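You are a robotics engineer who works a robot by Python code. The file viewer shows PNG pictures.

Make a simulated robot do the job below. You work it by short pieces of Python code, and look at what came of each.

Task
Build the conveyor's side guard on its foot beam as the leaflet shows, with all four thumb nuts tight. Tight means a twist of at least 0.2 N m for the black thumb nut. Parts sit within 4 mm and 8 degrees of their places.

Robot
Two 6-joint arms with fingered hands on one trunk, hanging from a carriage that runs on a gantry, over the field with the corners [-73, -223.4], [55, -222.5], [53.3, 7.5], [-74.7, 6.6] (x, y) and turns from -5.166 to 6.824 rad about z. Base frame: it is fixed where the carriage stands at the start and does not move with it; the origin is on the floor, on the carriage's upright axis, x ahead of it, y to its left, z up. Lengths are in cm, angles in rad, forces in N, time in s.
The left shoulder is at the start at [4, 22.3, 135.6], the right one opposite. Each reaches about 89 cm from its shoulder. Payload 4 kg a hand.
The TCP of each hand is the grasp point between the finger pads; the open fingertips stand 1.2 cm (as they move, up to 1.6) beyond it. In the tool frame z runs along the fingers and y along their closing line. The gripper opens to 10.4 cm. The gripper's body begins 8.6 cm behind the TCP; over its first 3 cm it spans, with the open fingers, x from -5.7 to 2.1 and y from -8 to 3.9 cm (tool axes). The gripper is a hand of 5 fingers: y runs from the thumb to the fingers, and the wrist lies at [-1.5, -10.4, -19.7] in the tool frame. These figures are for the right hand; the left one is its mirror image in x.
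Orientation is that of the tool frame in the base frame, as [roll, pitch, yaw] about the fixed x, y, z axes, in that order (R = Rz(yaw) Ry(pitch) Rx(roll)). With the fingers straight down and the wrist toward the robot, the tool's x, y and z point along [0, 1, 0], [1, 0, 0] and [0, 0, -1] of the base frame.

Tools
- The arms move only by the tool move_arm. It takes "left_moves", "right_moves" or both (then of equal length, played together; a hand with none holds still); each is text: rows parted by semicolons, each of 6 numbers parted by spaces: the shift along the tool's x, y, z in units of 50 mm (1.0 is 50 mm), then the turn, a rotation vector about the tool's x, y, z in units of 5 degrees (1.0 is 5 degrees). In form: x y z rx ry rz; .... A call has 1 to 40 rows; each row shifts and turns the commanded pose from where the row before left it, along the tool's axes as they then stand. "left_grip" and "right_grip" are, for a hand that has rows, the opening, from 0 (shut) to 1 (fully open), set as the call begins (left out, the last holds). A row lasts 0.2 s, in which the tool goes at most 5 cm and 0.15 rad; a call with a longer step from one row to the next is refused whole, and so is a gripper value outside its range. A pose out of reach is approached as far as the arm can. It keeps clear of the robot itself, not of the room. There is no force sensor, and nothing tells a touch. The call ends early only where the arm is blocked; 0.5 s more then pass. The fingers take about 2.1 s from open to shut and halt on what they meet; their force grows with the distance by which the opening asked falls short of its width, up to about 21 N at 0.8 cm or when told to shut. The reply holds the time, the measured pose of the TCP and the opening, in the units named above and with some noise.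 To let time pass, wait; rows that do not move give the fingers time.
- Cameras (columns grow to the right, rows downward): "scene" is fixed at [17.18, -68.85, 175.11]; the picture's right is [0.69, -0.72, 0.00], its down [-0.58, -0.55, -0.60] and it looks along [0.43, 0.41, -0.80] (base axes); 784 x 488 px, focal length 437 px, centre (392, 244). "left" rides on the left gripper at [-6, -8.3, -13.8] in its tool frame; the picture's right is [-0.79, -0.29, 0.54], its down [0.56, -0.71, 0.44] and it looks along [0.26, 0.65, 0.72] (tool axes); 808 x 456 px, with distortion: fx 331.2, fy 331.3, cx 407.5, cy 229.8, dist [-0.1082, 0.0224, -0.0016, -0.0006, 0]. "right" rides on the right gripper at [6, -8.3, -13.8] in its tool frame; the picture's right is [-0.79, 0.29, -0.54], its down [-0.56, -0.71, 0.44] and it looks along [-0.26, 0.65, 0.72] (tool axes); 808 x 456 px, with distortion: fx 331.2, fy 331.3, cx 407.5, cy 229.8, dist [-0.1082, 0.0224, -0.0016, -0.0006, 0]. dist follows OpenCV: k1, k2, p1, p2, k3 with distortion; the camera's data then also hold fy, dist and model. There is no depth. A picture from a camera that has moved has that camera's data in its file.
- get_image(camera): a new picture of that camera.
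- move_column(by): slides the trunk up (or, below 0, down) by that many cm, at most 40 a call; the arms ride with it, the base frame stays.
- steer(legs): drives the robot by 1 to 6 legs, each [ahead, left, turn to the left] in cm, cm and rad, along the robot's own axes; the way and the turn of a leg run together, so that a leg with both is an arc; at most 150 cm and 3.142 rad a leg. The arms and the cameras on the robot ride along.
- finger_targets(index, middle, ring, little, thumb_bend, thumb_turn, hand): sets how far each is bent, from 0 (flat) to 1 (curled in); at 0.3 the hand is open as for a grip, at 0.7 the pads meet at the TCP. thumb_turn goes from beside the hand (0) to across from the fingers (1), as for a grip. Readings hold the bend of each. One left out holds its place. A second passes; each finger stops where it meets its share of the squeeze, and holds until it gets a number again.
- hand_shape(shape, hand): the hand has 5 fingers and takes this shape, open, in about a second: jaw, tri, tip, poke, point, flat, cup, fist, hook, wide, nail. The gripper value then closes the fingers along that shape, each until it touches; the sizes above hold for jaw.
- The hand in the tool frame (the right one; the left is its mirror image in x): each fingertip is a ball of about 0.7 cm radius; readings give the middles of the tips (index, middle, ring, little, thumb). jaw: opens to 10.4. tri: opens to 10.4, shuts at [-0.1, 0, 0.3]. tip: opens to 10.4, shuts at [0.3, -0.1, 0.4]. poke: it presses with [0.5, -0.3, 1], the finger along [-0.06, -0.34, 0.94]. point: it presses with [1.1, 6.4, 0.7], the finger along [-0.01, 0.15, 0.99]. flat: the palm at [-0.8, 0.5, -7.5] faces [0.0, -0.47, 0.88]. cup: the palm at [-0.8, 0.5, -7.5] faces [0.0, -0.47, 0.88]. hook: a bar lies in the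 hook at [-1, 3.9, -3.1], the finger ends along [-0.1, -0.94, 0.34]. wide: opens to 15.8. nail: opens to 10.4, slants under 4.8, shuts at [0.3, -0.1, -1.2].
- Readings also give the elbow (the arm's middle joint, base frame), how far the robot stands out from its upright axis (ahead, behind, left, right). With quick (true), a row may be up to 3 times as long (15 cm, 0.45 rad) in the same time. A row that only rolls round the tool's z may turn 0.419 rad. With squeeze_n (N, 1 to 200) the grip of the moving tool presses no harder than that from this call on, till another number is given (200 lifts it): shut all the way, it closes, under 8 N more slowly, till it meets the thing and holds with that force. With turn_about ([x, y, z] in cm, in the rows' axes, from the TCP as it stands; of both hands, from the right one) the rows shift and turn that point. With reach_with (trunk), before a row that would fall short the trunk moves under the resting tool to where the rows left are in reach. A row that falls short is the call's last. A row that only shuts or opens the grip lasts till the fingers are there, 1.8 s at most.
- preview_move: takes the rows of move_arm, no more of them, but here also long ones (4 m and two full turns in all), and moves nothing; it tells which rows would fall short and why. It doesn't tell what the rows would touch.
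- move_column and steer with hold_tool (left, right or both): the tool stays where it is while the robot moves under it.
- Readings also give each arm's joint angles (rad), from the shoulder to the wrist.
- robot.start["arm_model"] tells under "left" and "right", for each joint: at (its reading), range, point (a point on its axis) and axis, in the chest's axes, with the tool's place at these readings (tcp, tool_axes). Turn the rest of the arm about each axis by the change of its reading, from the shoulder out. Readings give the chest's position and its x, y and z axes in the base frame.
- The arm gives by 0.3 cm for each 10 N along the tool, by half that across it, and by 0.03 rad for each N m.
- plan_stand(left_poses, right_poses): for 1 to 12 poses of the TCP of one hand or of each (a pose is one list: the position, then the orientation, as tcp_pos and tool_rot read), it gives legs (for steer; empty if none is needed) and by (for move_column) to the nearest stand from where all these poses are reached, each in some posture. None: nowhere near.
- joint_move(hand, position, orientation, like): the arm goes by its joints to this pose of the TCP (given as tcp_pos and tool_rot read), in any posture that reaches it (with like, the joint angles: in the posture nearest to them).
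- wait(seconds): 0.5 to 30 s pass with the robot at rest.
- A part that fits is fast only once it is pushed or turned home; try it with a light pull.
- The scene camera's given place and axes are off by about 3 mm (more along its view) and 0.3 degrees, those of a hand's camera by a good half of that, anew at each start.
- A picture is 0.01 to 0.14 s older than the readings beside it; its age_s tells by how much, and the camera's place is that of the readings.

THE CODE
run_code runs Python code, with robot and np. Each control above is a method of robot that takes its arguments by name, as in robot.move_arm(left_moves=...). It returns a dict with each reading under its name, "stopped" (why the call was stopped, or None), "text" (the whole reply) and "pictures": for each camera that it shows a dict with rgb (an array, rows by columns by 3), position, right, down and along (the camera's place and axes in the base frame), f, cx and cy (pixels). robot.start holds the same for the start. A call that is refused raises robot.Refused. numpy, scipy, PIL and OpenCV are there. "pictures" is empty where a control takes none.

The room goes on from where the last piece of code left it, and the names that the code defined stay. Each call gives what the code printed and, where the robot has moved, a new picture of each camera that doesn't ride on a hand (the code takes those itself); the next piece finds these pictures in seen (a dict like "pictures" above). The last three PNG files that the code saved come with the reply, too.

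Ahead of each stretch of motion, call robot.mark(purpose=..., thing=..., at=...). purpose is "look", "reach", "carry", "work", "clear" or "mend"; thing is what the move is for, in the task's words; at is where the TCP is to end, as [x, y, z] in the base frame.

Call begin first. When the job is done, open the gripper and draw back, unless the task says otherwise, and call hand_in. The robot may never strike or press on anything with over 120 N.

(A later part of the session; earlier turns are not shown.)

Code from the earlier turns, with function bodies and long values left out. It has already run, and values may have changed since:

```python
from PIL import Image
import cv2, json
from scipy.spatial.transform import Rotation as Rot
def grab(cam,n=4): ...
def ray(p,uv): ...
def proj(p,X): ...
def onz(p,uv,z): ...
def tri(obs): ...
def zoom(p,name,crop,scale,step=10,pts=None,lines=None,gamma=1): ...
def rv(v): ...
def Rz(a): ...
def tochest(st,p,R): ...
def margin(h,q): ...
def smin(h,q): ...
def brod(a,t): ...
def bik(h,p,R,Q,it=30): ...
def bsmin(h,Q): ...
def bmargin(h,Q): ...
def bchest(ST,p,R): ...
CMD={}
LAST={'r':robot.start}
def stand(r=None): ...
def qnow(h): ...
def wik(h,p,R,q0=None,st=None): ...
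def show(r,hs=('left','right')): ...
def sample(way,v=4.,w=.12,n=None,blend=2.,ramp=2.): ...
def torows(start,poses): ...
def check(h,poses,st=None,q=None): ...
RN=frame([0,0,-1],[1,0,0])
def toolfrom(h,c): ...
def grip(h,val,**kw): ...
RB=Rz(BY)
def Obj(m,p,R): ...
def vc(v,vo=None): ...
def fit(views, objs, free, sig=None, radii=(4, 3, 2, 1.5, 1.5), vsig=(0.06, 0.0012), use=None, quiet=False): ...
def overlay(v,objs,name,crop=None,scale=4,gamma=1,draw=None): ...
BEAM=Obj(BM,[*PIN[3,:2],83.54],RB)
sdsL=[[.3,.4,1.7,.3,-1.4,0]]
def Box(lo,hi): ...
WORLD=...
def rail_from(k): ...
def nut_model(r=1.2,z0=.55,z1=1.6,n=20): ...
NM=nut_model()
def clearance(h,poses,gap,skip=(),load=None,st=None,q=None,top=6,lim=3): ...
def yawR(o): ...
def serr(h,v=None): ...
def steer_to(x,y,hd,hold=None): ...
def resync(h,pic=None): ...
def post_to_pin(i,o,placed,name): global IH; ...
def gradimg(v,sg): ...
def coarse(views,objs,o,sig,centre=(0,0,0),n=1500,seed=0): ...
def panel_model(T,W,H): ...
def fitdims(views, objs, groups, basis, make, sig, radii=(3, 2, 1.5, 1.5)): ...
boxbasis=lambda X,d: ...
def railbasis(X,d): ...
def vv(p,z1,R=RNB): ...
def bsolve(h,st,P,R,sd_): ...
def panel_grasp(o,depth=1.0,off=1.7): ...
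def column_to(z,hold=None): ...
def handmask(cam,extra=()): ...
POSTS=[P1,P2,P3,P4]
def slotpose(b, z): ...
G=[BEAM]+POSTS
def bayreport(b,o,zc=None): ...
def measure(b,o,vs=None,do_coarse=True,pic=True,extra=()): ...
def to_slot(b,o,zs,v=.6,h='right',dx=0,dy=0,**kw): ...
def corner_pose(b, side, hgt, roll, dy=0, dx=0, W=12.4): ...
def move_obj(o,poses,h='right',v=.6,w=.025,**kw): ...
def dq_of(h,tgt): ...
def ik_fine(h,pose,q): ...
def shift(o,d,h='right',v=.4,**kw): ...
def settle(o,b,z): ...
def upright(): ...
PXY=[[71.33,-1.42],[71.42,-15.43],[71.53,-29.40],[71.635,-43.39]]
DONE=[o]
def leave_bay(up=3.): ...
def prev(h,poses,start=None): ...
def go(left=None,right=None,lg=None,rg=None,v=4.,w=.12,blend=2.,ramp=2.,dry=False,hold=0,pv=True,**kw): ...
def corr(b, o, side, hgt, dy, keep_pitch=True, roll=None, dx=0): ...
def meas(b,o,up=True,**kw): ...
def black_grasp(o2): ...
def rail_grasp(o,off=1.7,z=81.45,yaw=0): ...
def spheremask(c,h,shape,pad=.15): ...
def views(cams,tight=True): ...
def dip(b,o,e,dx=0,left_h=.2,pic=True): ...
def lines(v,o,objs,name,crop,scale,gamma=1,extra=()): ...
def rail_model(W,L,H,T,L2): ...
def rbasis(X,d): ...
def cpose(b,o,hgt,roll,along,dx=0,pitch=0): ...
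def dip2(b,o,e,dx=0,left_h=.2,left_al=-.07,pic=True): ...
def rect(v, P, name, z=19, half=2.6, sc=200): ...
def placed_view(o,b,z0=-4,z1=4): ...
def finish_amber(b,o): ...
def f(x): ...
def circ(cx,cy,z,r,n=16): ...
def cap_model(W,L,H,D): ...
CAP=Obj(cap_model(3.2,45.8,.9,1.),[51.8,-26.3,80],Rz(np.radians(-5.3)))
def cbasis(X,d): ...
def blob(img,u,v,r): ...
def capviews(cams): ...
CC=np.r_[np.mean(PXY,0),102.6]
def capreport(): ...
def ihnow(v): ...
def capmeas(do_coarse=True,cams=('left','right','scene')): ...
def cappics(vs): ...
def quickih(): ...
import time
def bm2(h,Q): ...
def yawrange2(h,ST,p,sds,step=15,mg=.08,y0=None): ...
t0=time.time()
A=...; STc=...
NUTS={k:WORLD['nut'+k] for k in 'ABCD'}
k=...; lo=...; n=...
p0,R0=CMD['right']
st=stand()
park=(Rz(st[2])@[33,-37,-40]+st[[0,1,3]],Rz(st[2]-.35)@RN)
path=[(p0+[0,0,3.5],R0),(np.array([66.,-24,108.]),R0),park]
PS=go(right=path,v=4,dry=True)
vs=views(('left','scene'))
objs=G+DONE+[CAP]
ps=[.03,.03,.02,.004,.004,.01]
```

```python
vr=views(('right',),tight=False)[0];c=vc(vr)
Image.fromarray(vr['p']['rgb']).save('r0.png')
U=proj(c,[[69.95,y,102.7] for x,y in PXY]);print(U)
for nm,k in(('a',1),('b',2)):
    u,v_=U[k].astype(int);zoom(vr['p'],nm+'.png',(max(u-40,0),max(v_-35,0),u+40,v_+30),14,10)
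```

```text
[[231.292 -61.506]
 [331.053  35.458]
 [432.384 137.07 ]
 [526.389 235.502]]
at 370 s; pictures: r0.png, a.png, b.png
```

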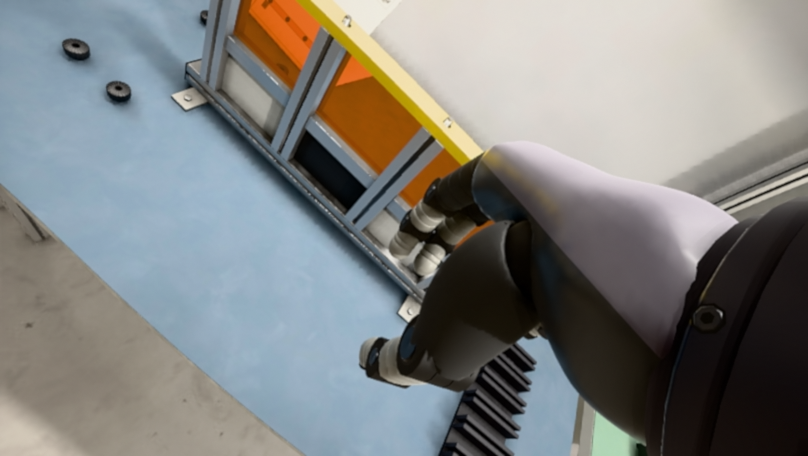

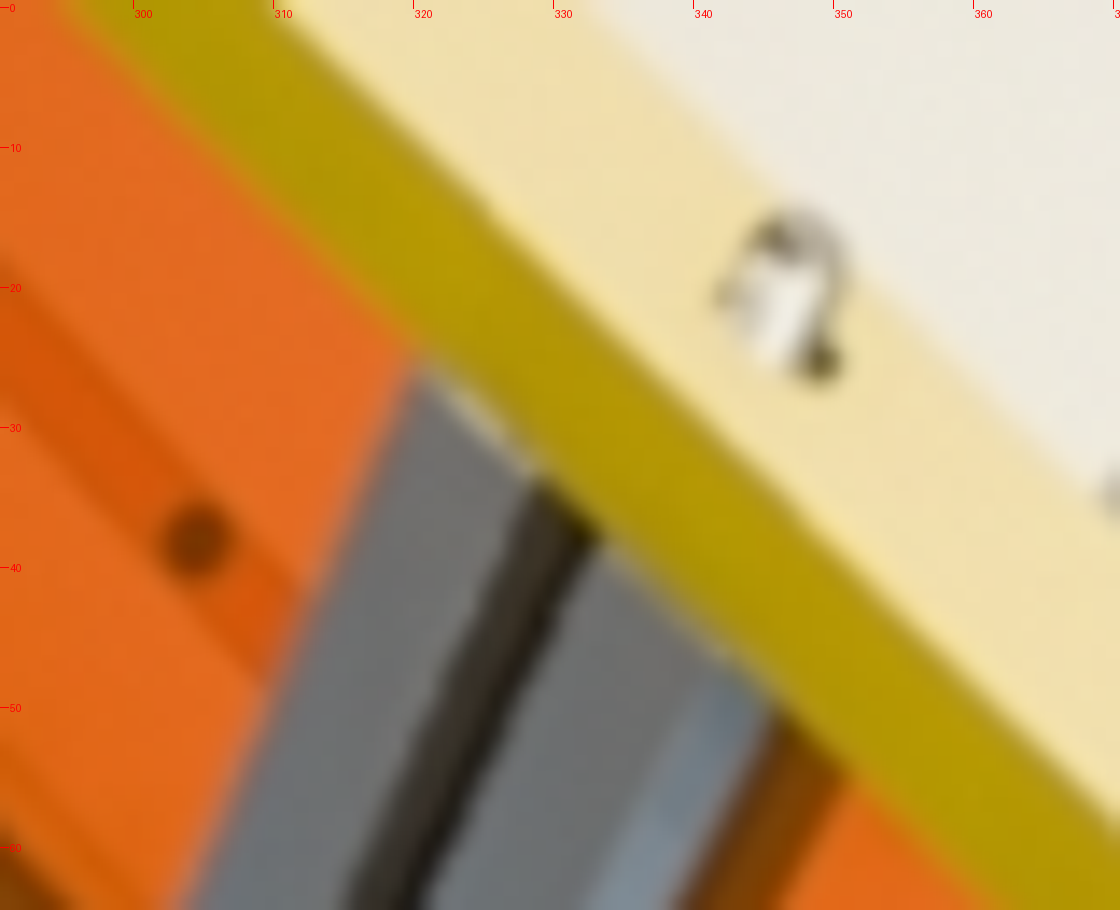

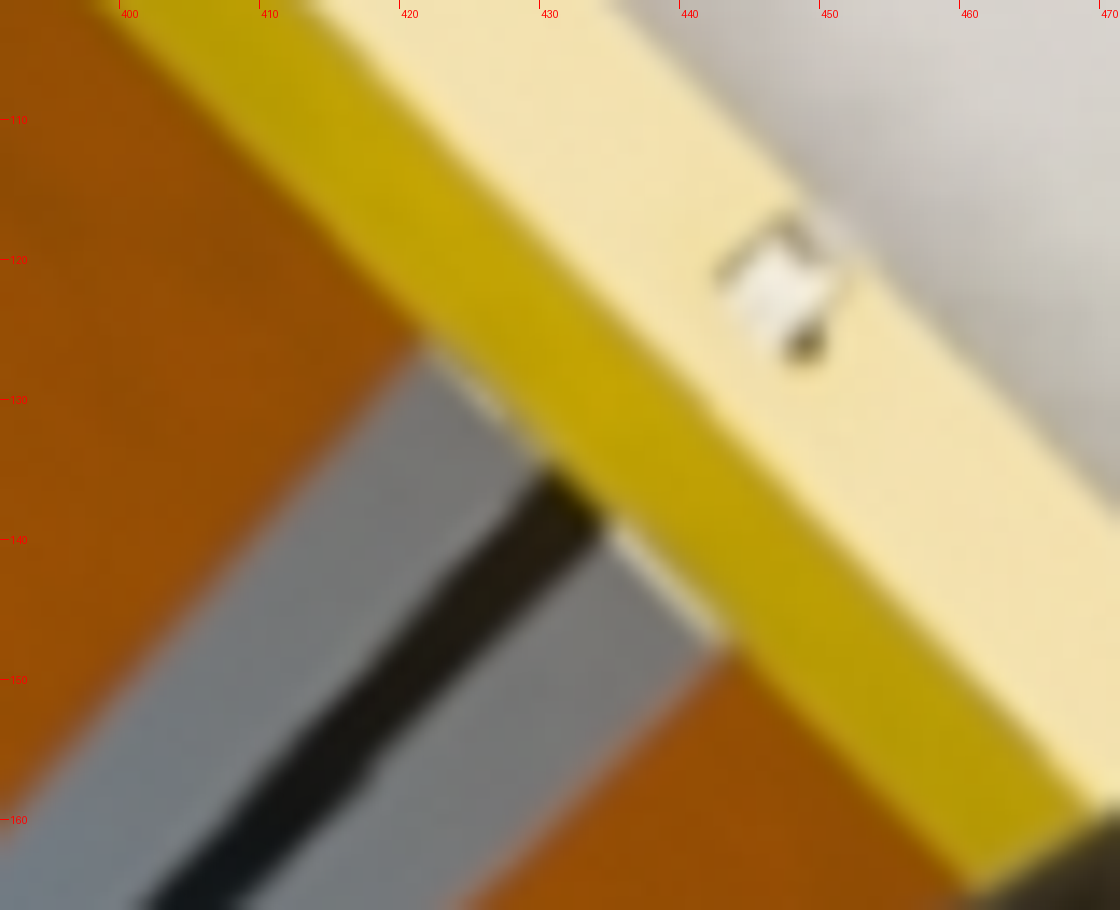

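```python
vl=vs[0];tiles=[]
for v,keys in((vl,'ABC'),(vr,'CDB')):
    row=[]
    for k in keys:
        u,w_=np.ravel(proj(vc(v),NUTS[k]['p']+[0,0,1])).astype(int);im=np.pad(v['p']['rgb'],((30,30),(30,30),(0,0)))[w_+8:w_+52,u+8:u+52]
        row.append(cv2.resize((255*(im/255.)**.55).astype(np.uint8),None,fx=11,fy=11,interpolation=cv2.INTER_CUBIC))
    tiles.append(np.hstack(row))
Image.fromarray(np.vstack(tiles)).save('n.png')
dims=np.array([3.04,46.05,1.2,.96]);CAP['m']=cap_model(*dims);CAP['p'][2]=102.72
v3=[vl,vr,vs[1]]
for it in range(2):
    fit(v3,objs,[CAP]+POSTS,use=[CAP,BEAM]+POSTS,sig=[[.3,.3,.3,.01,.003,.01]]+[ps]*4,radii=(2,1.5,1.2),quiet=it==0)
    fitdims(v3,objs,[(dims,[CAP])],cbasis,cap_model,[.3,.3,.3,.01,.003,.01],radii=(1.5,1.2))
print(CAP['p'],CAP['p'][2]+dims[2])
print('stud2 tip',tri([vc(vl),vc(vr)],[(586.7,158.3),(348.3,17.2)]) if True else '')
```

```text
[array([ 3.098, 46.025,  1.16 ,  0.955])] [0.021 0.063 0.015 0.044]
fit [('l', 323, 0.09), ('l', 83, 0.12), ('l', 347, 0.26), ('l', 218, 0.26), ('l', 179, 0.13), ('l', 145, 0.26), ('r', 237, 0.12), ('r', 43, 0.17), ('r', 141, 0.28), ('r', 264, 0.3), ('r', 283, 0.42), ('r', 9, 0.5), ('s', 311, 0.09), ('s', 44, 0.2), ('s', 128, 0.12), ('s', 92, 0.17), ('s', 132, 0.23), ('s', 210, 0.11)]
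  p [ 71.56 -22.42 102.71] +- [0.03 0.03 0.03] rot vs beam [-0.03 -0.44  0.02] +- [0.09 0.15 0.09]
  p [71.36 -1.43 83.59] +- [0.02 0.02 0.02] rot vs beam [-0.05 -0.19  0.07] +- [0.1  0.1  0.39]
  p [ 71.41 -15.42  83.6 ] +- [0.02 0.02 0.02] rot vs beam [-0.01 -0.12 -0.87] +- [0.09 0.09 0.39]
  p [ 71.52 -29.4   83.6 ] +- [0.02 0.02 0.02] rot vs beam [ 0.08 -0.1  -0.93] +- [0.09 0.11 0.42]
  p [ 71.61 -43.41  83.6 ] +- [0.02 0.02 0.02] rot vs beam [ 0.08 -0.11 -0.17] +- [0.13 0.12 0.45]
  vo [[-0.01, 0.02, 0.06, 0.04, 0.12, -0.01], [-0.01, 0.03, -0.06, 0.01, 0.05, 0.06], [0.0, -0.01, -0.0, -0.01, -0.01, -0.04]]
[array([ 3.101, 46.023,  1.159,  0.952])] [0.021 0.063 0.015 0.044]
[ 71.56  -22.424 102.709] 103.86828777070978
Traceback (most recent call last):
  File "code214", line 15, in <module>
    print('stud2 tip',tri([vc(vl),vc(vr)],[(586.7,158.3),(348.3,17.2)]) if True else '')
                      ~~~^^^^^^^^^^^^^^^^^^^^^^^^^^^^^^^^^^^^^^^^^^^^^^
TypeError: tri() takes 1 positional argument but 2 were given
at 370 s; pictures: n.png
```

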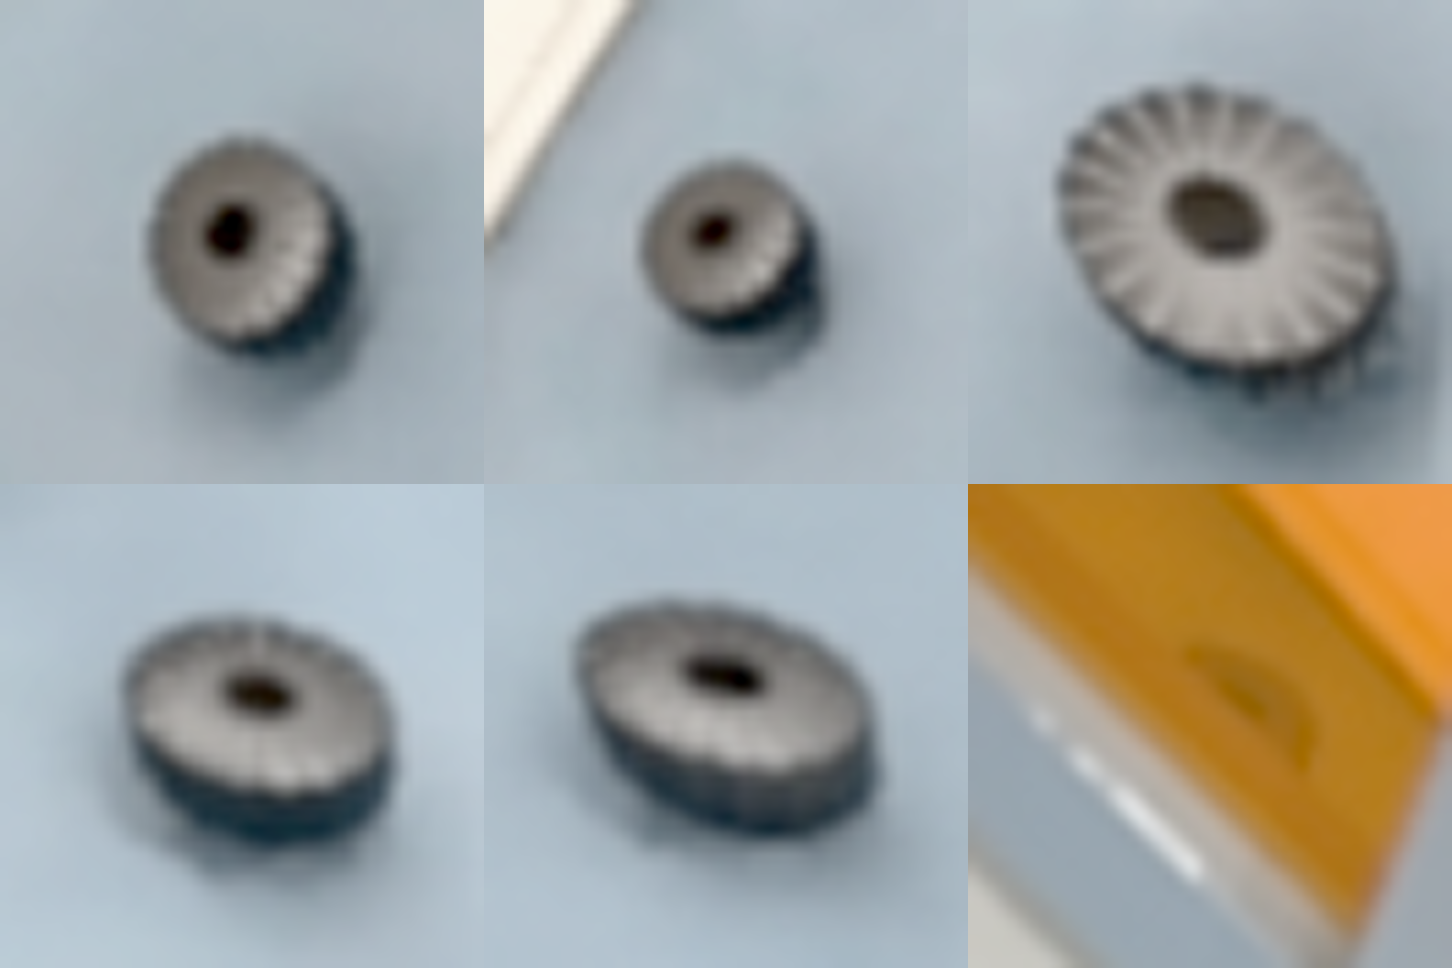

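```python
ZC=156.;ZCAP=103.87
STUD=[np.array([x,y]) for x,y in PXY]
def studstand(k,hd,ab=(49,38)): 
    hd=np.radians(hd);return np.r_[STUD[k]-Rz(hd)[:2,:2]@ab,hd,ZC]
S1=studstand(0,-21);print(S1,[studstand(k,h).round(1) for k,h in((1,-34),(2,-48),(3,-61))])
s0=stand();q=qnow('left')
for t in np.linspace(0,1,9):
    st=s0*(1-t)+S1*t;st[3]=s0[3];q,ok=wik('left',*CMD['left'],q,st);print(st.round(2),ok,q.round(2),round(margin('left',q),2),round(smin('left',q),2))
q,ok=wik('left',*CMD['left'],q,S1);print(ok,q.round(2))
for k in 'CD':
  for yaw in(-60,-40,-20,0,20,40,60):
    qq,ok=wik('left',np.r_[NUTS[k]['p'][:2],81.5],Rz(np.radians(yaw))@RN,np.array(sdsL[0],float),S1);print(k,yaw,ok,qq.round(2),round(smin('left',qq),2))
```

```text
[ 11.967 -19.336  -0.367 156.   ] [array([  9.5, -19.5,  -0.6, 156. ]), array([ 10.5, -18.4,  -0.8, 156. ]), array([ 14.6, -19. ,  -1.1, 156. ])]
[  2.94 -21.32   0.58 146.44] True [ 1.15 -0.19  0.56  0.93 -1.25 -1.25] 0.21 0.08
[  4.07 -21.07   0.46 146.44] True [ 0.9  -0.07  1.04  0.91 -1.38 -1.05] 0.33 0.27
[  5.2  -20.82   0.34 146.44] True [ 0.75  0.08  1.32  0.97 -1.42 -0.92] 0.48 0.35
[  6.32 -20.58   0.22 146.44] True [ 0.61  0.26  1.54  1.08 -1.38 -0.79] 0.63 0.4
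[  7.45 -20.33   0.1  146.44] True [ 0.44  0.49  1.72  1.21 -1.25 -0.66] 0.75 0.4
[  8.58 -20.08  -0.01 146.44] True [ 0.2   0.81  1.87  1.38 -0.99 -0.55] 0.65 0.31
[  9.71 -19.83  -0.13 146.44] True [-0.27  1.42  1.98  1.81 -0.33 -0.56] 0.53 0.07
[ 10.84 -19.58  -0.25 146.44] False [-0.56  1.84  1.59  2.86 -0.42 -1.95] 0.0 0.01
[ 11.97 -19.34  -0.37 146.44] False [-0.4   1.59  1.54  2.64 -0.52 -1.53] 0.22 0.05
False [-0.88  1.77  1.34  2.86 -0.64 -2.27]
C -60 True [ 0.15  0.37  0.76  1.26 -0.77 -1.55] 0.14
C -40 True [ 0.01  0.32  0.96  1.04 -0.53 -1.04] 0.17
C -20 True [-0.05  0.23  1.    0.52 -0.34 -0.33] 0.16
C 0 True [-0.05  0.16  0.85 -0.43 -0.22  0.82] 0.08
C 20 True [-0.03  0.13  0.78 -0.87 -0.4   1.5 ] 0.13
C 40 True [ 0.04  0.08  0.73 -0.9  -0.63  1.78] 0.19
C 60 True [ 0.15  0.04  0.6  -0.85 -0.84  2.03] 0.2
D -60 False [ 0.34  0.48  0.31  1.53 -0.86 -1.95] 0.02
D -40 True [ 0.05  0.45  0.8   1.39 -0.58 -1.34] 0.12
D -20 True [-0.06  0.37  0.95  0.92 -0.34 -0.63] 0.13
D 0 True [-0.07  0.27  0.85 -0.03 -0.18  0.5 ] 0.09
D 20 True [-0.06  0.24  0.75 -0.76 -0.29  1.48] 0.09
D 40 True [-0.    0.19  0.73 -0.78 -0.54  1.74] 0.17
D 60 True [ 0.1   0.15  0.64 -0.74 -0.76  1.96] 0.2
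at 370 s; pictures: none, as the robot has not moved
```

```python
print(tri([(vc(vl),(586.7,158.3)),(vc(vr),(348.3,17.2))]),tri([(vc(vl),(615.5,97.5)),(vc(vr),(449.7,118.3))]))
P1=np.array([9.,-19.5,np.radians(-16),146.44])
res=[]
R0=CMD['left'][1];yaw0=np.radians(-41)
for x in(56,60,63):
  for y in(12,16,20):
    for z in(96,102,108):
      for yaw in(-40,-55):
        for tilt in(0,12,25):
          R=Rz(np.radians(yaw))@rv([0,np.radians(-tilt),0])@RN;p=np.array([x,y,z],float);q=qnow('left');m=9;s=9;q2=9
          for t in np.linspace(0,1,6):
            q,ok=wik('left',p,R,q,s0*(1-t)+P1*t)
            if not ok: m=-1;break
            m=min(m,margin('left',q));s=min(s,smin('left',q));q2=min(q2,q[1])
          if m>.1 and s>.12 and q2>-.17: res.append((x,y,z,yaw,tilt,round(m,2),round(s,2),round(q2,2)))
for r_ in res: print(r_)
print(np.degrees(Rot.from_matrix(R0@RN.T).as_euler('xyz')))
```

```text
(array([ 71.405, -15.396, 104.546]), [0.01, 0.01]) (array([ 71.419, -29.282, 104.6  ]), [0.04, 0.04])
[  1.495 -25.64  -42.053]
at 370 s; pictures: none, as the robot has not moved
```

```python
P1=np.array([10.,-25,np.radians(-2.5),146.44]);q=qnow('left')
for t in np.linspace(0,1,7):
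    st=s0*(1-t)+P1*t;q,ok=wik('left',*CMD['left'],q,st);print(st.round(2),ok,q.round(2),round(margin('left',q),2),round(smin('left',q),2))
qP=q.copy()
for yaw in(-40,-20,0,20,40):
    qq,ok=wik('left',np.r_[NUTS['D']['p'][:2],81.5],Rz(np.radians(yaw))@RN,np.array(sdsL[0],float),P1);print(yaw,ok,qq.round(2),round(smin('left',qq),2))
Rp=Rz(np.radians(0))@RN
PS=sample([CMD['left'],(np.r_[NUTS['D']['p'][:2],86.],Rp)],4.);print(check('left',PS,P1,qP)[1])
clearance('left',PS,4.5,st=P1,q=qP)
# right arm riding along
for st in(s0*.66+P1*.34,s0*.33+P1*.67,P1):
    pc,Rc_=tochest(s0,*CMD['right']);P=(Rz(st[2])@pc+st[[0,1,3]],Rz(st[2])@Rc_);print(P[0].round(1));clearance('right',[P],4.8,st=st,lim=10)
```

```text
[  2.94 -21.32   0.58 146.44] True [ 1.15 -0.19  0.56  0.93 -1.25 -1.25] 0.21 0.08
[  4.12 -21.93   0.47 146.44] True [ 0.93 -0.07  0.98  0.92 -1.38 -1.08] 0.33 0.24
[  5.29 -22.55   0.37 146.44] True [ 0.8   0.07  1.23  0.99 -1.42 -0.97] 0.47 0.33
[  6.47 -23.16   0.27 146.44] True [ 0.67  0.25  1.43  1.1  -1.4  -0.86] 0.61 0.37
[  7.65 -23.77   0.16 146.44] True [ 0.53  0.46  1.59  1.24 -1.31 -0.77] 0.69 0.38
[  8.82 -24.39   0.06 146.44] True [ 0.34  0.73  1.72  1.42 -1.13 -0.69] 0.8 0.35
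[ 10.   -25.    -0.04 146.44] True [ 0.05  1.11  1.81  1.72 -0.77 -0.69] 0.7 0.21
-40 True [ 0.29  0.35  0.96  0.96 -0.92 -1.15] 0.23
-20 True [ 0.17  0.3   1.11  0.69 -0.74 -0.65] 0.27
0 True [ 0.12  0.22  1.14  0.28 -0.63 -0.08] 0.3
20 True [ 0.12  0.14  1.09 -0.18 -0.62  0.54] 0.29
40 True [ 0.16  0.09  1.   -0.51 -0.73  1.06] 0.28
n 11 margin 0.65 smin 0.22 dq 0.21 q [ 0.06  0.25  1.35  0.26 -0.77 -0.01]
  clearance: []
[ 49.4 -45.4 106.4]
  clearance: []
[ 46.2 -55.  106.4]
  clearance: []
[ 41.4 -63.4 106.4]
  clearance: []
at 370 s; pictures: none, as the robot has not moved
```

```python
WORLD['cap']=CAP;CAP['m']=cap_model(3.06,46.02,1.17,.95);CAP['p']=np.r_[CC[:2]+[.03,0],102.7];CAP['R']=RB.copy();DONE.append(CAP);upright()
nut=NUTS['D']
robot.mark(purpose='reach',thing='black thumb nut',at=[float(nut['p'][0]),float(nut['p'][1]),81.5])
steer_to(*P1[:3],hold='left')
resync('left')
r=robot.hand_shape(shape='tri',hand='left');show(r,['left'])
def nutgrasp(nut,yaw,z=81.55):
    R=Rz(np.radians(yaw))@RN;p=np.r_[nut['p'][:2],z]-R@[.13,.08,0];return p,R
gp,Rp=nutgrasp(nut,0)
path=[(gp+[-.3,.5,9],Rp),(gp+[0,0,2.6],Rp)]
PS=go(left=path,v=4,dry=True)
```

```text
t 375.3 stopped None stand [ 10.17  -24.98   -0.045 146.25 ]
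  left [ 65.06  14.5  118.07] [2.693, -0.022, 0.849] gap 5.35 err [ 0.06 -0.    0.07] rot [-0.1  0.   0. ] q [ 0.04  1.12  1.82  1.72 -0.76 -0.69]
  right [ 41.41 -63.65 106.42] [3.138, -0.001, 1.171] gap 4.8 err [-0.07 -0.19  0.16] rot [-0.  -0.2 -0.3] q [-0.52  0.57  2.4   0.04 -1.3   0.78]
  resync left [ 65.06  14.5  118.07] [ 64.91  14.42 117.76] [ 65.15  14.45 117.86]
t 376.2 stopped None stand [ 10.17  -24.98   -0.045 146.25 ]
  left [ 65.07  14.5  118.07] [2.692, -0.022, 0.85] gap 10.17 err [0.1  0.05 0.19] rot [-0.1 -0.1  0.1] q [ 0.04  1.11  1.82  1.72 -0.76 -0.69]
left n 11 margin 0.63 smin 0.21 dq 0.25 q [ 0.07  0.23  1.29  0.26 -0.72 -0.03]
  preview: every row is in reach
left fingertips at the last pose, as now bent (base frame): [[66.6, 9.8, 83.8], [66.8, 11.9, 83.8], [60.1, 13.5, 89.3], [59.9, 15.1, 89.9], [55.0, 10.9, 84.0]]
at 376 s; pictures: scene
```

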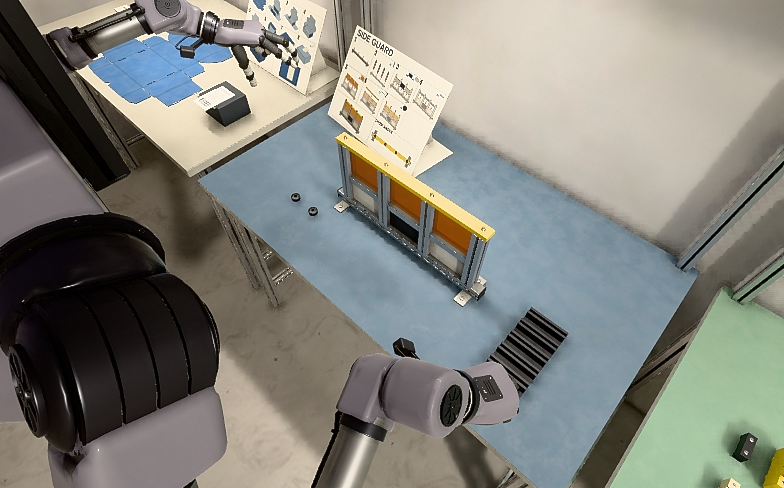

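```python
go(left=path,lg=.36,v=4)
vl=views(('left',),tight=False)[0];print(LAST['r']['left_fingertips'],toolfrom('left',vl['p'])[0])
u,w_=np.ravel(proj(vc(vl),nut['p']+[0,0,1])).astype(int);print(u,w_)
N0=Obj(NM,nut['p'],np.eye(3));vl['mask'][:]=0
overlay(vl,[N0],'l.png',(u-60,w_-70,u+60,w_+60),9,gamma=.6)
print(NM['E'][0],NM['E'][19],NM['E'][20],NM['E'][39])
```

```text
t 378.9 stopped None stand [ 10.18  -24.98   -0.045 146.25 ]
  left [60.93 10.79 84.27] [-3.14, -0.002, 1.572] gap 3.89 err [ 0.13 -0.13  0.12] rot [0.1 0.1 0.1] q [ 0.08  0.23  1.29  0.25 -0.72 -0.03]
[[-0.8, 2.62, 0.42], [1.06, 2.56, 0.36], [2.64, -0.76, -5.54], [4.23, -1.01, -6.13], [-0.02, -2.68, 0.31]] [60.823 10.714 84.333]
435 316
(array([1.2 , 0.  , 0.55]), array([1.141, 0.371, 0.55 ])) (array([-1.141,  0.371,  1.6  ]), array([-1.2,  0. ,  1.6])) (array([-1.2 ,  0.  ,  0.55]), array([-1.141, -0.371,  0.55 ])) (array([ 1.141, -0.371,  1.6  ]), array([1.2, 0. , 1.6]))
at 379 s; pictures: scene, l.png
```

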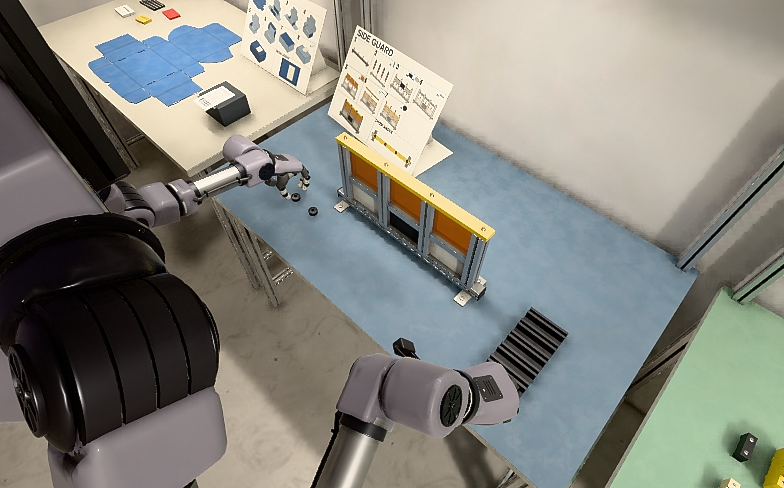

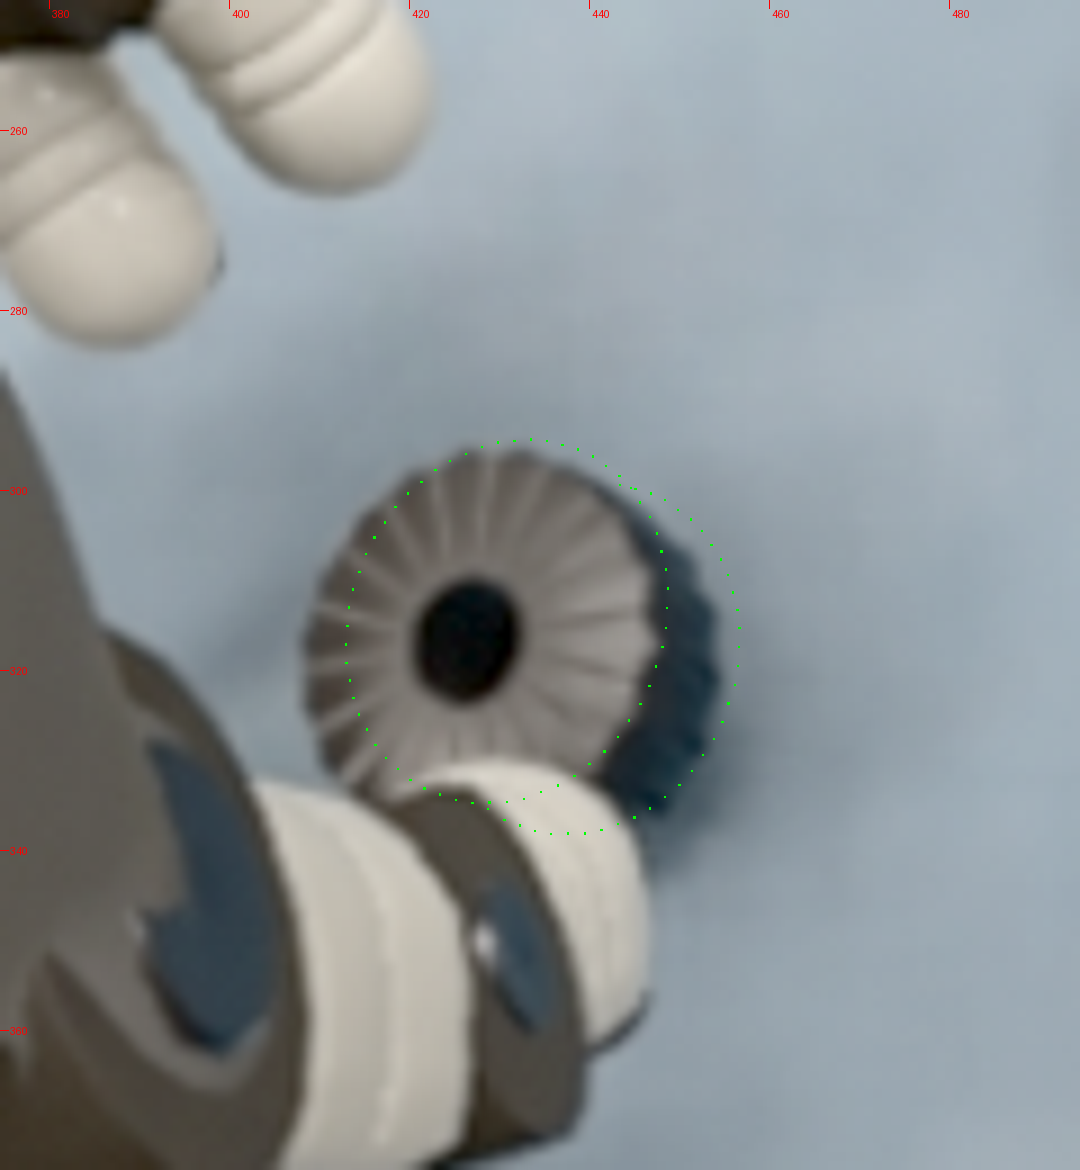

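```python
def nut_model(R,H0,H1,H2,r):
    E=circ(0,0,H0,R,24)+circ(0,0,H1,R,24)+circ(0,0,H2,r,12)
    a=R*.7;return dict(E=E,B=[([-a,-a,H0],[a,a,H1]),([-R*.91,-R*.38,H0],[R*.91,R*.38,H1]),([-R*.38,-R*.91,H0],[R*.38,R*.91,H1])],dims=np.array([R,H0,H1,H2,r]))
def darkblob(img,u,v,r,thr=None):
    u=int(round(u));v=int(round(v));g=img[v-r:v+r+1,u-r:u+r+1].astype(float).mean(2);yy,xx=np.mgrid[-r:r+1,-r:r+1];ins=xx**2+yy**2<=r*r
    lo=np.percentile(g[ins],3);hi=np.percentile(g[ins],75);w=np.clip((hi-g)/(hi-lo)*2-.5,0,1)*ins
    n,lab=cv2.connectedComponents((w>0).astype(np.uint8));w=w*(lab==lab[r,r]);return np.array([u+(w*xx).sum()/w.sum(),v+(w*yy).sum()/w.sum()]),w.sum()
hD=darkblob(vl['p']['rgb'],426.5,317,11);print(hD)
uD=np.ravel(proj(vc(vr),NUTS['D']['p']+[0,0,1.7]));hD2=darkblob(vr['p']['rgb'],uD[0],uD[1],5);print(uD,hD2)
print(tri([(vc(vl),hD[0]),(vc(vr),hD2[0])]))
vsc=views(('scene',))[0];vsc['mask'][:]=0
N0=Obj(nut_model(1.28,.55,1.55,1.75,.4),np.r_[onz(vc(vl),hD[0],81.75)[:2],80],np.eye(3))
vl['mask'][:]=0;cv2.fillPoly(vl['mask'],[np.array([[395,330],[412,332],[422,328],[436,328],[445,334],[450,350],[450,380],[395,380]],np.int32)],1)
def nbasis(X,d):
    R,H0,H1,H2,r=d;rad=np.hypot(X[:,0],X[:,1]);h=rad<.7;lo=(~h)&(np.abs(X[:,2]-H0)<.01);hi=(~h)&~lo;z=np.array([0,0,1.]);U=np.c_[X[:,:2]/rad[:,None],0*rad]
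    return [U*(~h)[:,None],np.outer(lo,z),np.outer(hi,z),np.outer(h,z),U*h[:,None]]
nd=np.array([1.28,.55,1.55,1.75,.4]);vr2=dict(vr,mask=np.zeros_like(vr['mask']),vo=vr['vo'].copy())
for it in range(3):
    fit([vl,vr2,vsc],[N0],[N0],sig=[[.3,.3,.005,.001,.001,.001]],radii=(2,1.5),quiet=it<2)
    fitdims([vl,vr2,vsc],[N0],[(nd,[N0])],nbasis,nut_model,[.3,.3,.005,.001,.001,.001],radii=(1.5,1.5))
overlay(vl,[N0],'l.png',(395,285,465,345),14,gamma=.6);overlay(vr2,[N0],'r.png',gamma=.6)
```

```text
(array([426.467, 316.719]), np.float64(140.48743718592965))
[76.397 45.734] (array([75.736, 44.454]), np.float64(34.14531043593131))
(array([60.927, 11.343, 81.61 ]), [0.06, 0.06])
[array([1.292, 0.524, 1.572, 1.615, 0.416])] [0.013 0.057 0.049 0.053 0.019]
[array([1.294, 0.511, 1.569, 1.601, 0.423])] [0.012 0.057 0.049 0.053 0.017]
fit [('l', 64, 0.19), ('r', 50, 0.33), ('s', 50, 0.13)]
  p [60.92 11.32 80.  ] +- [0.06 0.06 0.  ] rot vs beam [-0.    0.   -0.42] +- [0.06 0.06 0.06]
  vo [[0.0, -0.03, 0.02, -0.02, 0.0, 0.0], [-0.03, 0.01, -0.03, -0.01, 0.05, 0.02], [0.0, -0.0, 0.0, -0.01, -0.01, -0.0]]
[array([1.295, 0.505, 1.564, 1.595, 0.424])] [0.012 0.057 0.049 0.053 0.017]
at 379 s; pictures: l.png, r.png
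```

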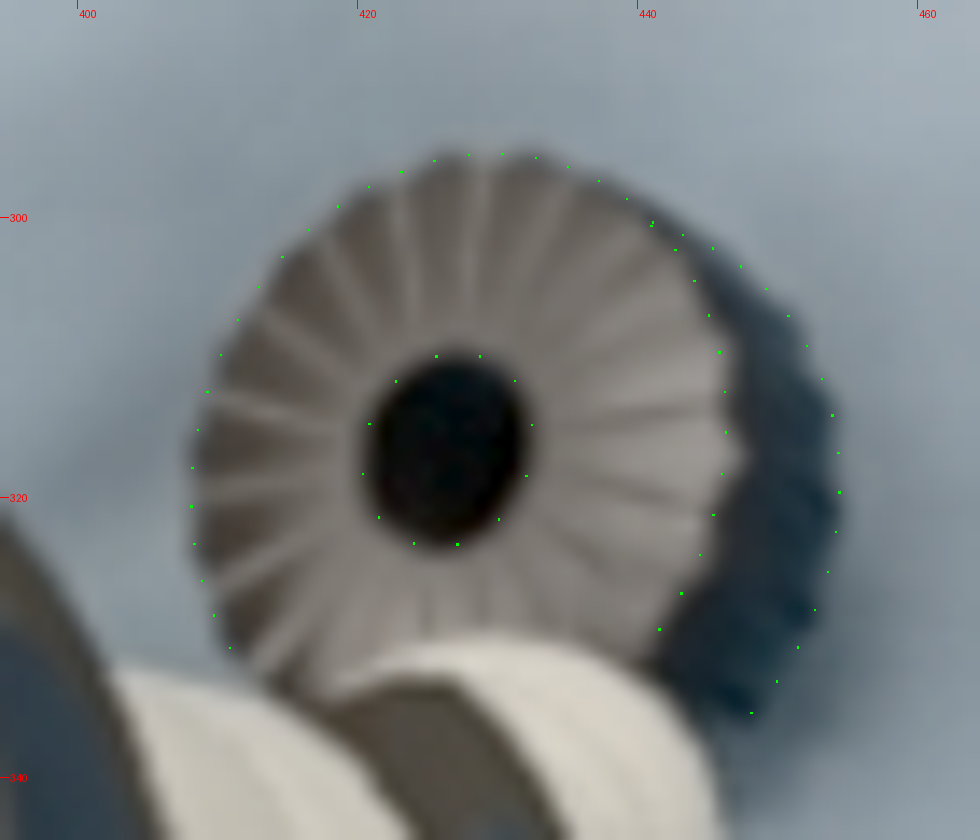

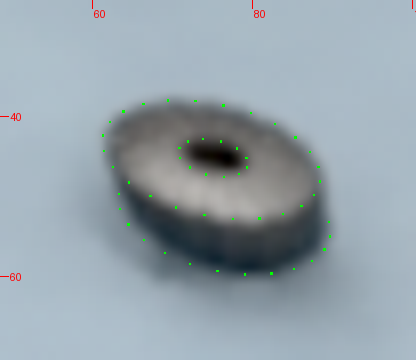

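```python
NM2=nut_model(1.295,.5,1.59,1.6,.42)
for k in NUTS: NUTS[k]['m']=NM2
nut['p']=np.array([60.92,11.33,80.])
gp=np.array([60.82,11.36,81.4])
go(left=[(gp+[0,0,1.6],Rp),(gp,Rp)],v=1.,blend=.3)
pt,Rt=toolfrom('left',grab('left',2));print(pt,Rt.T@(nut['p']-pt))
grip('left',0)
WORLD.pop('nutD')
robot.mark(purpose='carry',thing='black thumb nut',at=[71.4,-15.4,106.1])
go(left=[(gp+[0,0,3],Rp)],v=1.2)
vl=views(('left',),tight=False)[0];vl['mask'][:]=0
pt,Rt=toolfrom('left',vl['p']);N0=Obj(NM2,pt+Rt@[.13,.05,1.5],np.eye(3))
overlay(vl,[N0],'l.png',(370,250,460,335),12,gamma=.6);print(LAST['r']['left_fingertips'])
```

```text
t 380.1 stopped None stand [ 10.18  -24.98   -0.045 146.25 ]
  left [60.91 11.25 81.43] [-3.14, -0.002, 1.572] gap 3.89 err [ 0.09 -0.11  0.03] rot [0.1 0.1 0.1] q [ 0.12  0.22  1.14  0.28 -0.63 -0.08]
[60.792 11.313 81.395] [0.014 0.129 1.395]
t 381.6 stopped None stand [ 10.17  -24.98   -0.045 146.25 ]
  left [60.93 11.25 81.4 ] [-3.14, -0.002, 1.572] gap 2.01 err [ 0.11 -0.11  0.  ] rot [0.1 0.1 0.1] q [ 0.12  0.22  1.14  0.28 -0.62 -0.08]
  tips [[-0.71, 1.74, 0.38], [0.98, 1.49, 0.27], [2.6, -0.65, -5.71], [4.25, -0.99, -6.42], [0.05, -1.71, 0.16]] bend [0.63, 0.65, 0.96, 0.97, 0.62, 1.0]
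t 383.0 stopped None stand [ 10.17  -24.99   -0.045 146.25 ]
  left [61.01 11.3  84.45] [-3.14, -0.002, 1.572] gap 1.98 err [ 0.19 -0.06  0.05] rot [0.1 0.1 0.1] q [ 0.08  0.24  1.29  0.26 -0.73 -0.03]
[[-0.71, 1.74, 0.38], [0.98, 1.49, 0.27], [2.7, -0.52, -6.57], [4.36, -0.71, -6.97], [0.05, -1.71, 0.16]]
at 383 s; pictures: scene, l.png
```

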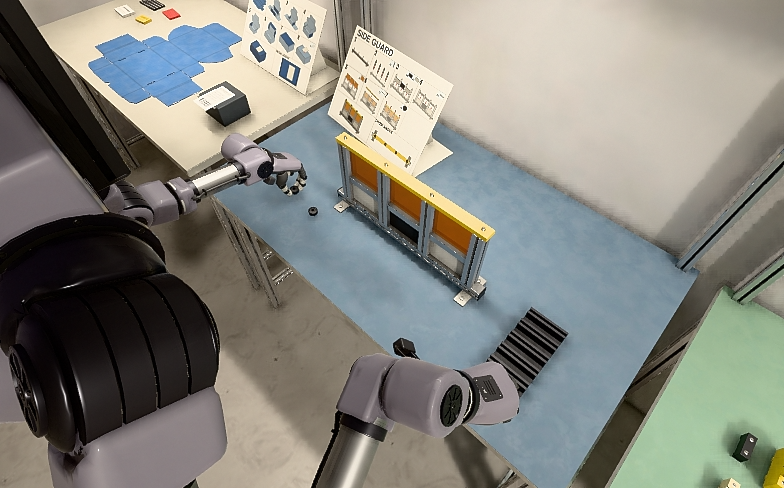

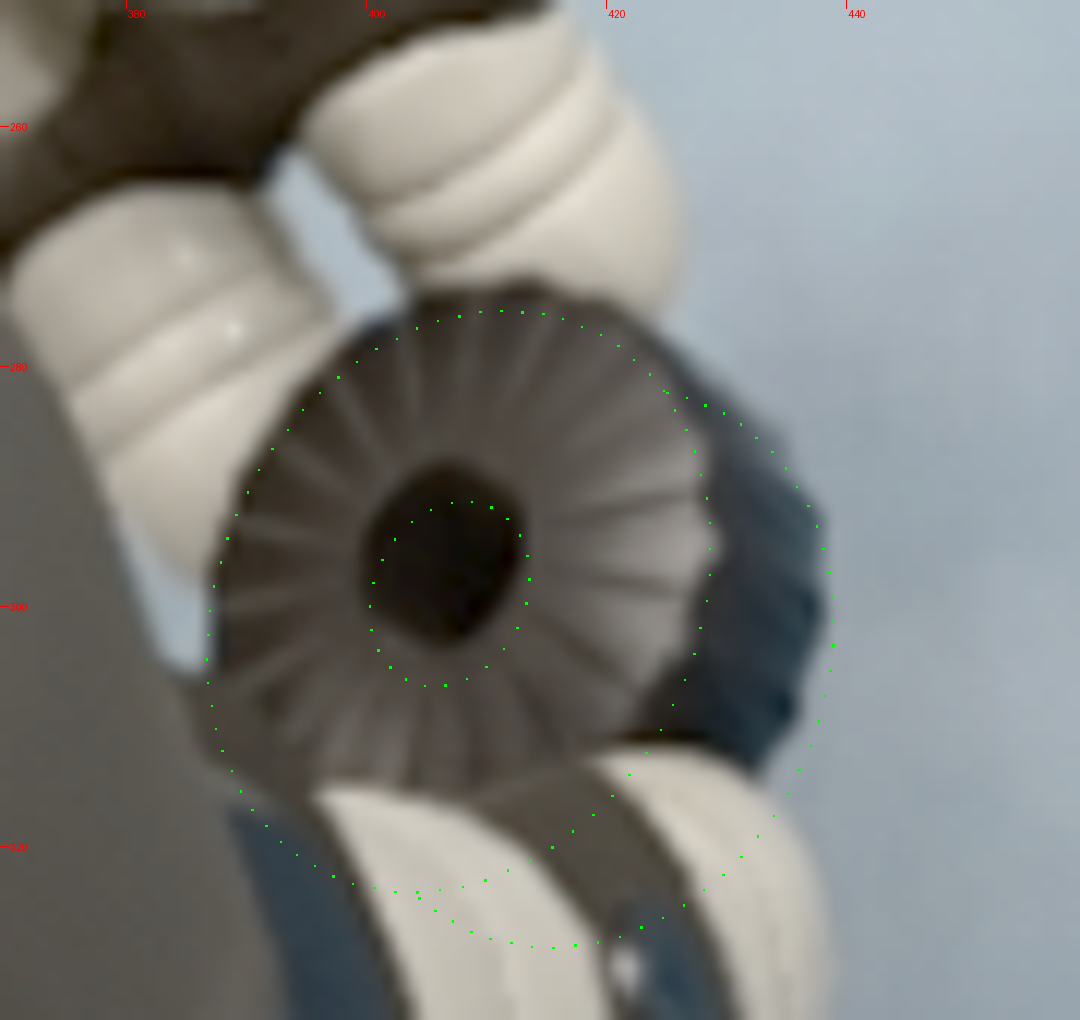

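```python
NMASK=np.array([[360,260],[376,285],[384,304],[392,310],[398,313],[410,314],[418,310],[428,309],[436,315],[442,335],[442,370],[360,370]],np.int32)
def nutview():
    v=views(('left',),tight=False)[0];v['mask'][:]=0;cv2.fillPoly(v['mask'],[NMASK],1);return v
def nut_in_hand(v,z0=1.4,zs=.04,pic='l.png'):
    pt,Rt=toolfrom('left',v['p']);c=vc(v,np.zeros(6));h,_=darkblob(v['p']['rgb'],*darkblob(v['p']['rgb'],406,296,11)[0],11)
    o_,d=ray(c,h);t=((z0-1.6)-(o_-pt)@Rt[:,2])/(d@Rt[:,2]);top=o_+t*d
    N=Obj(NM2,top+Rt[:,2]*1.6,Rt@RN.T);w=dict(v,vo=np.zeros(6))
    fit([w],[N],[N],sig=[[.2,.2,zs,.06,.06,.001]],radii=(2,1.5,1.2,1.2),vsig=(.001,.00001),quiet=True)
    ih=(Rt.T@(N['p']-pt),Rt.T@N['R']);print('  hole px',h.round(2),'nut bottom in hand',ih[0].round(3),'axis',np.degrees(ih[1][:2,2]).round(2))
    if pic: overlay(w,[N],pic,(375,260,450,330),12,gamma=.6)
    return ih,N
vl=nutview();ihn,N0=nut_in_hand(vl)
S2=studstand(1,-34);print(S2)
n,lo,Qb=yawrange2('left',S2[None],np.r_[STUD[1],105.9],sdsL,step=5,mg=.1);print(n,lo)
for yaw in range(-150,116,20):
    pass
q=Qb[0];Y=np.arange(-34,120,10)
for y in Y:
    q,ok=wik('left',np.r_[STUD[1],106.],Rz(np.radians(y))@RN,q,S2);print(y,ok,q.round(2),round(smin('left',q),2))
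q=Qb[0]
for y in np.arange(-34,-160,-10):
    q,ok=wik('left',np.r_[STUD[1],106.],Rz(np.radians(y))@RN,q,S2);print(y,ok,q.round(2),round(smin('left',q),2))
```

```text
hole px [406.4  295.82] nut bottom in hand [0.068 0.124 1.409] axis [-0.66  1.64]
[  9.548 -19.533  -0.593 156.   ]
[235.] [-139.]
-34 True [ 0.01  0.34  1.72  0.31 -1.08  0.06] 0.44
-24 True [ 0.01  0.28  1.72  0.14 -1.09  0.24] 0.45
-14 True [ 0.02  0.23  1.7  -0.02 -1.12  0.42] 0.45
-4 True [ 0.04  0.17  1.67 -0.17 -1.16  0.59] 0.45
6 True [ 0.07  0.13  1.63 -0.3  -1.21  0.76] 0.45
16 True [ 0.1   0.09  1.58 -0.42 -1.27  0.92] 0.45
26 True [ 0.14  0.05  1.53 -0.51 -1.35  1.08] 0.46
36 True [ 0.18  0.03  1.46 -0.58 -1.43  1.24] 0.46
46 True [ 0.23  0.01  1.39 -0.62 -1.51  1.39] 0.46
56 True [ 0.29  0.01  1.32 -0.64 -1.6   1.55] 0.45
66 True [ 0.34  0.    1.24 -0.64 -1.69  1.7 ] 0.43
76 True [ 0.4   0.01  1.15 -0.61 -1.77  1.86] 0.4
86 True [ 0.46  0.01  1.07 -0.56 -1.84  2.02] 0.36
96 True [ 0.52  0.02  0.98 -0.49 -1.9   2.18] 0.33
106 True [ 0.58  0.04  0.89 -0.41 -1.95  2.35] 0.29
116 True [ 0.64  0.06  0.81 -0.31 -1.99  2.52] 0.25
-34 True [ 0.01  0.34  1.72  0.31 -1.08  0.06] 0.44
-44 True [ 0.02  0.4   1.72  0.48 -1.08 -0.13] 0.42
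-54 True [ 0.04  0.45  1.69  0.65 -1.1  -0.33] 0.41
-64 True [ 0.07  0.48  1.65  0.8  -1.15 -0.53] 0.41
-74 True [ 0.12  0.51  1.6   0.93 -1.21 -0.73] 0.4
-84 True [ 0.18  0.52  1.53  1.02 -1.3  -0.93] 0.38
-94 True [ 0.24  0.51  1.45  1.08 -1.41 -1.12] 0.36
-104 True [ 0.31  0.5   1.36  1.1  -1.52 -1.3 ] 0.33
-114 True [ 0.39  0.47  1.26  1.08 -1.64 -1.48] 0.3
-124 True [ 0.47  0.44  1.16  1.04 -1.74 -1.66] 0.27
-134 True [ 0.54  0.41  1.05  0.97 -1.84 -1.84] 0.23
-144 True [ 0.62  0.37  0.94  0.87 -1.91 -2.03] 0.2
-154 True [ 0.69  0.33  0.82  0.75 -1.96 -2.23] 0.16
at 383 s; pictures: l.png
```

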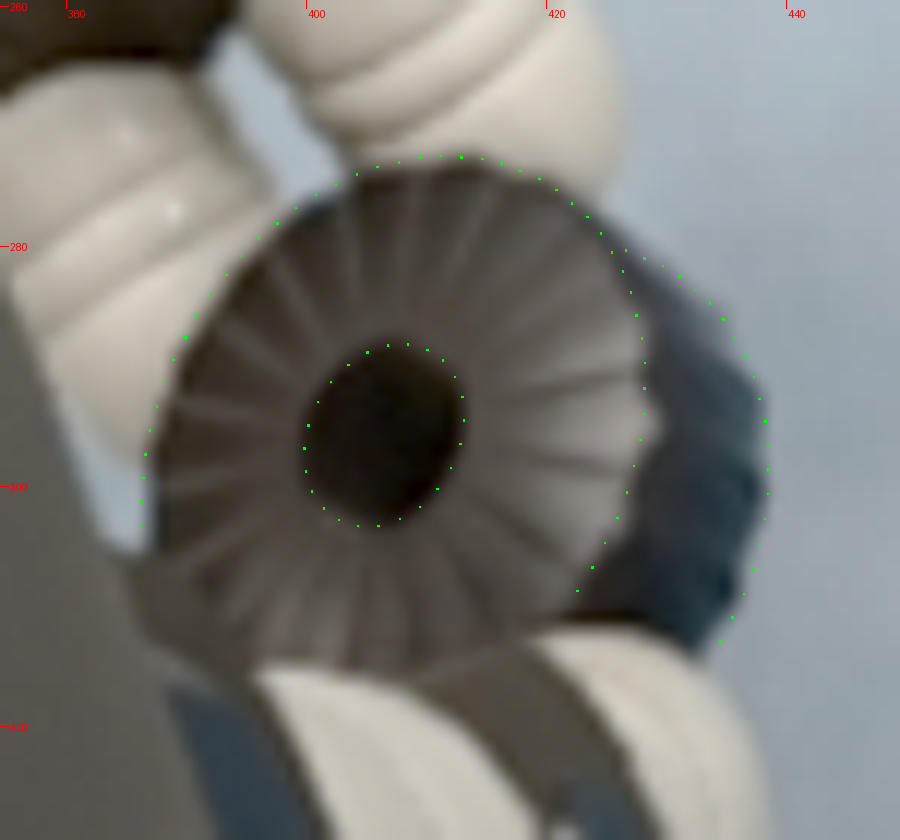

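```python
def studstand(k,hd,ab=(50,38)): 
    hd=np.radians(hd);return np.r_[STUD[k]-Rz(hd)[:2,:2]@ab,hd,ZC]
S2=studstand(1,-33.5);print(S2)
column_to(ZC)
st=stand();tgt=Rz(st[2])@[50,38,0]+[st[0],st[1],108.8];hd=np.degrees(st[2])
p0=CMD['left'][0]
path=[(p0*.6+tgt*.4,Rz(np.radians(hd+35))@RN),(tgt,Rz(np.radians(hd+122))@RN)]
PS=go(left=path,v=4,w=.14,dry=True)
clearance('left',PS['left'],2.,lim=5)
```

```text
[  8.752 -19.521  -0.585 156.   ]
t 384.7 stopped None stand [ 10.07  -24.97   -0.045 156.18 ]
  left [61.   11.28 94.17] [-3.14, -0.002, 1.572] gap 1.98 err [ 0.18 -0.08 -0.16] rot [0.1 0.1 0.1] q [ 0.08  0.24  1.29  0.27 -0.73 -0.04]
  right [ 41.37 -63.52 116.15] [3.138, -0.001, 1.171] gap 4.8 err [-0.11 -0.06 -0.04] rot [-0.  -0.2 -0.3] q [-0.52  0.57  2.4   0.04 -1.3   0.78]
left n 17 margin 0.10 smin 0.36 dq 0.20 q [ 0.51  0.02  1.08 -0.56 -1.91  2.02]
  preview: every row is in reach
left fingertips at the last pose, as now bent (base frame): [[61.7, 12.5, 108.3], [60.3, 11.5, 108.4], [59.7, 9.0, 115.2], [58.5, 8.0, 115.8], [62.7, 9.2, 108.5]]
  clearance: []
at 385 s; pictures: scene
```

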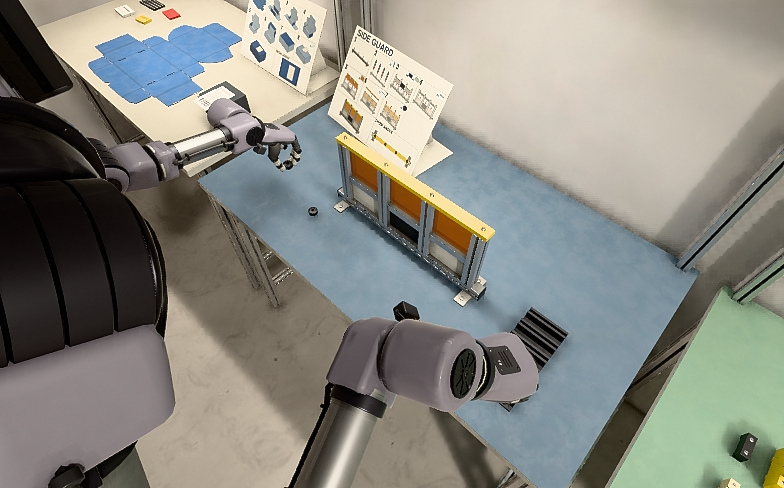

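```python
go(left=path,v=4,w=.14)
steer_to(*S2[:3])
vl=nutview();ihn,N0=nut_in_hand(vl,pic=None)
Image.fromarray(vl['p']['rgb']).save('l0.png')
print(toolfrom('left',vl['p'])[0],N0['p'],STUD[1])
overlay(vl,G+DONE+[N0],'l.png',(250,100,650,456),3.5,draw=[CAP,N0]+POSTS)
```

```text
t 388.6 stopped None stand [ 10.06  -24.97   -0.045 156.18 ]
  left [ 62.    10.65 108.59] [3.14, -0.001, -2.629] gap 1.68 err [ 0.27 -0.09 -0.21] rot [ 0.1  0.1 -0.1] q [ 0.52  0.01  1.06 -0.56 -1.9   2.02]
t 390.7 stopped None stand [  8.76 -19.47  -0.59 156.13]
  left [ 71.56 -15.91 108.64] [-3.137, 0.001, 3.108] gap 1.68 err [ 0.1  -0.22 -0.11] rot [-0.3 -0.  -0.1] q [ 0.52  0.02  1.07 -0.56 -1.9   2.02]
  right [ 15.58 -68.84 116.07] [3.139, -0.001, 0.628] gap 4.8 err [-0.12 -0.17 -0.07] rot [-0.1 -0.1 -0.2] q [-0.52  0.57  2.4   0.04 -1.3   0.78]
  hole px [407.96 297.77] nut bottom in hand [0.019 0.091 1.407] axis [-0.92  2.27]
[ 71.557 -15.801 108.717] [ 71.541 -15.716 107.309] [ 71.42 -15.43]
at 391 s; pictures: scene, l0.png, l.png
```

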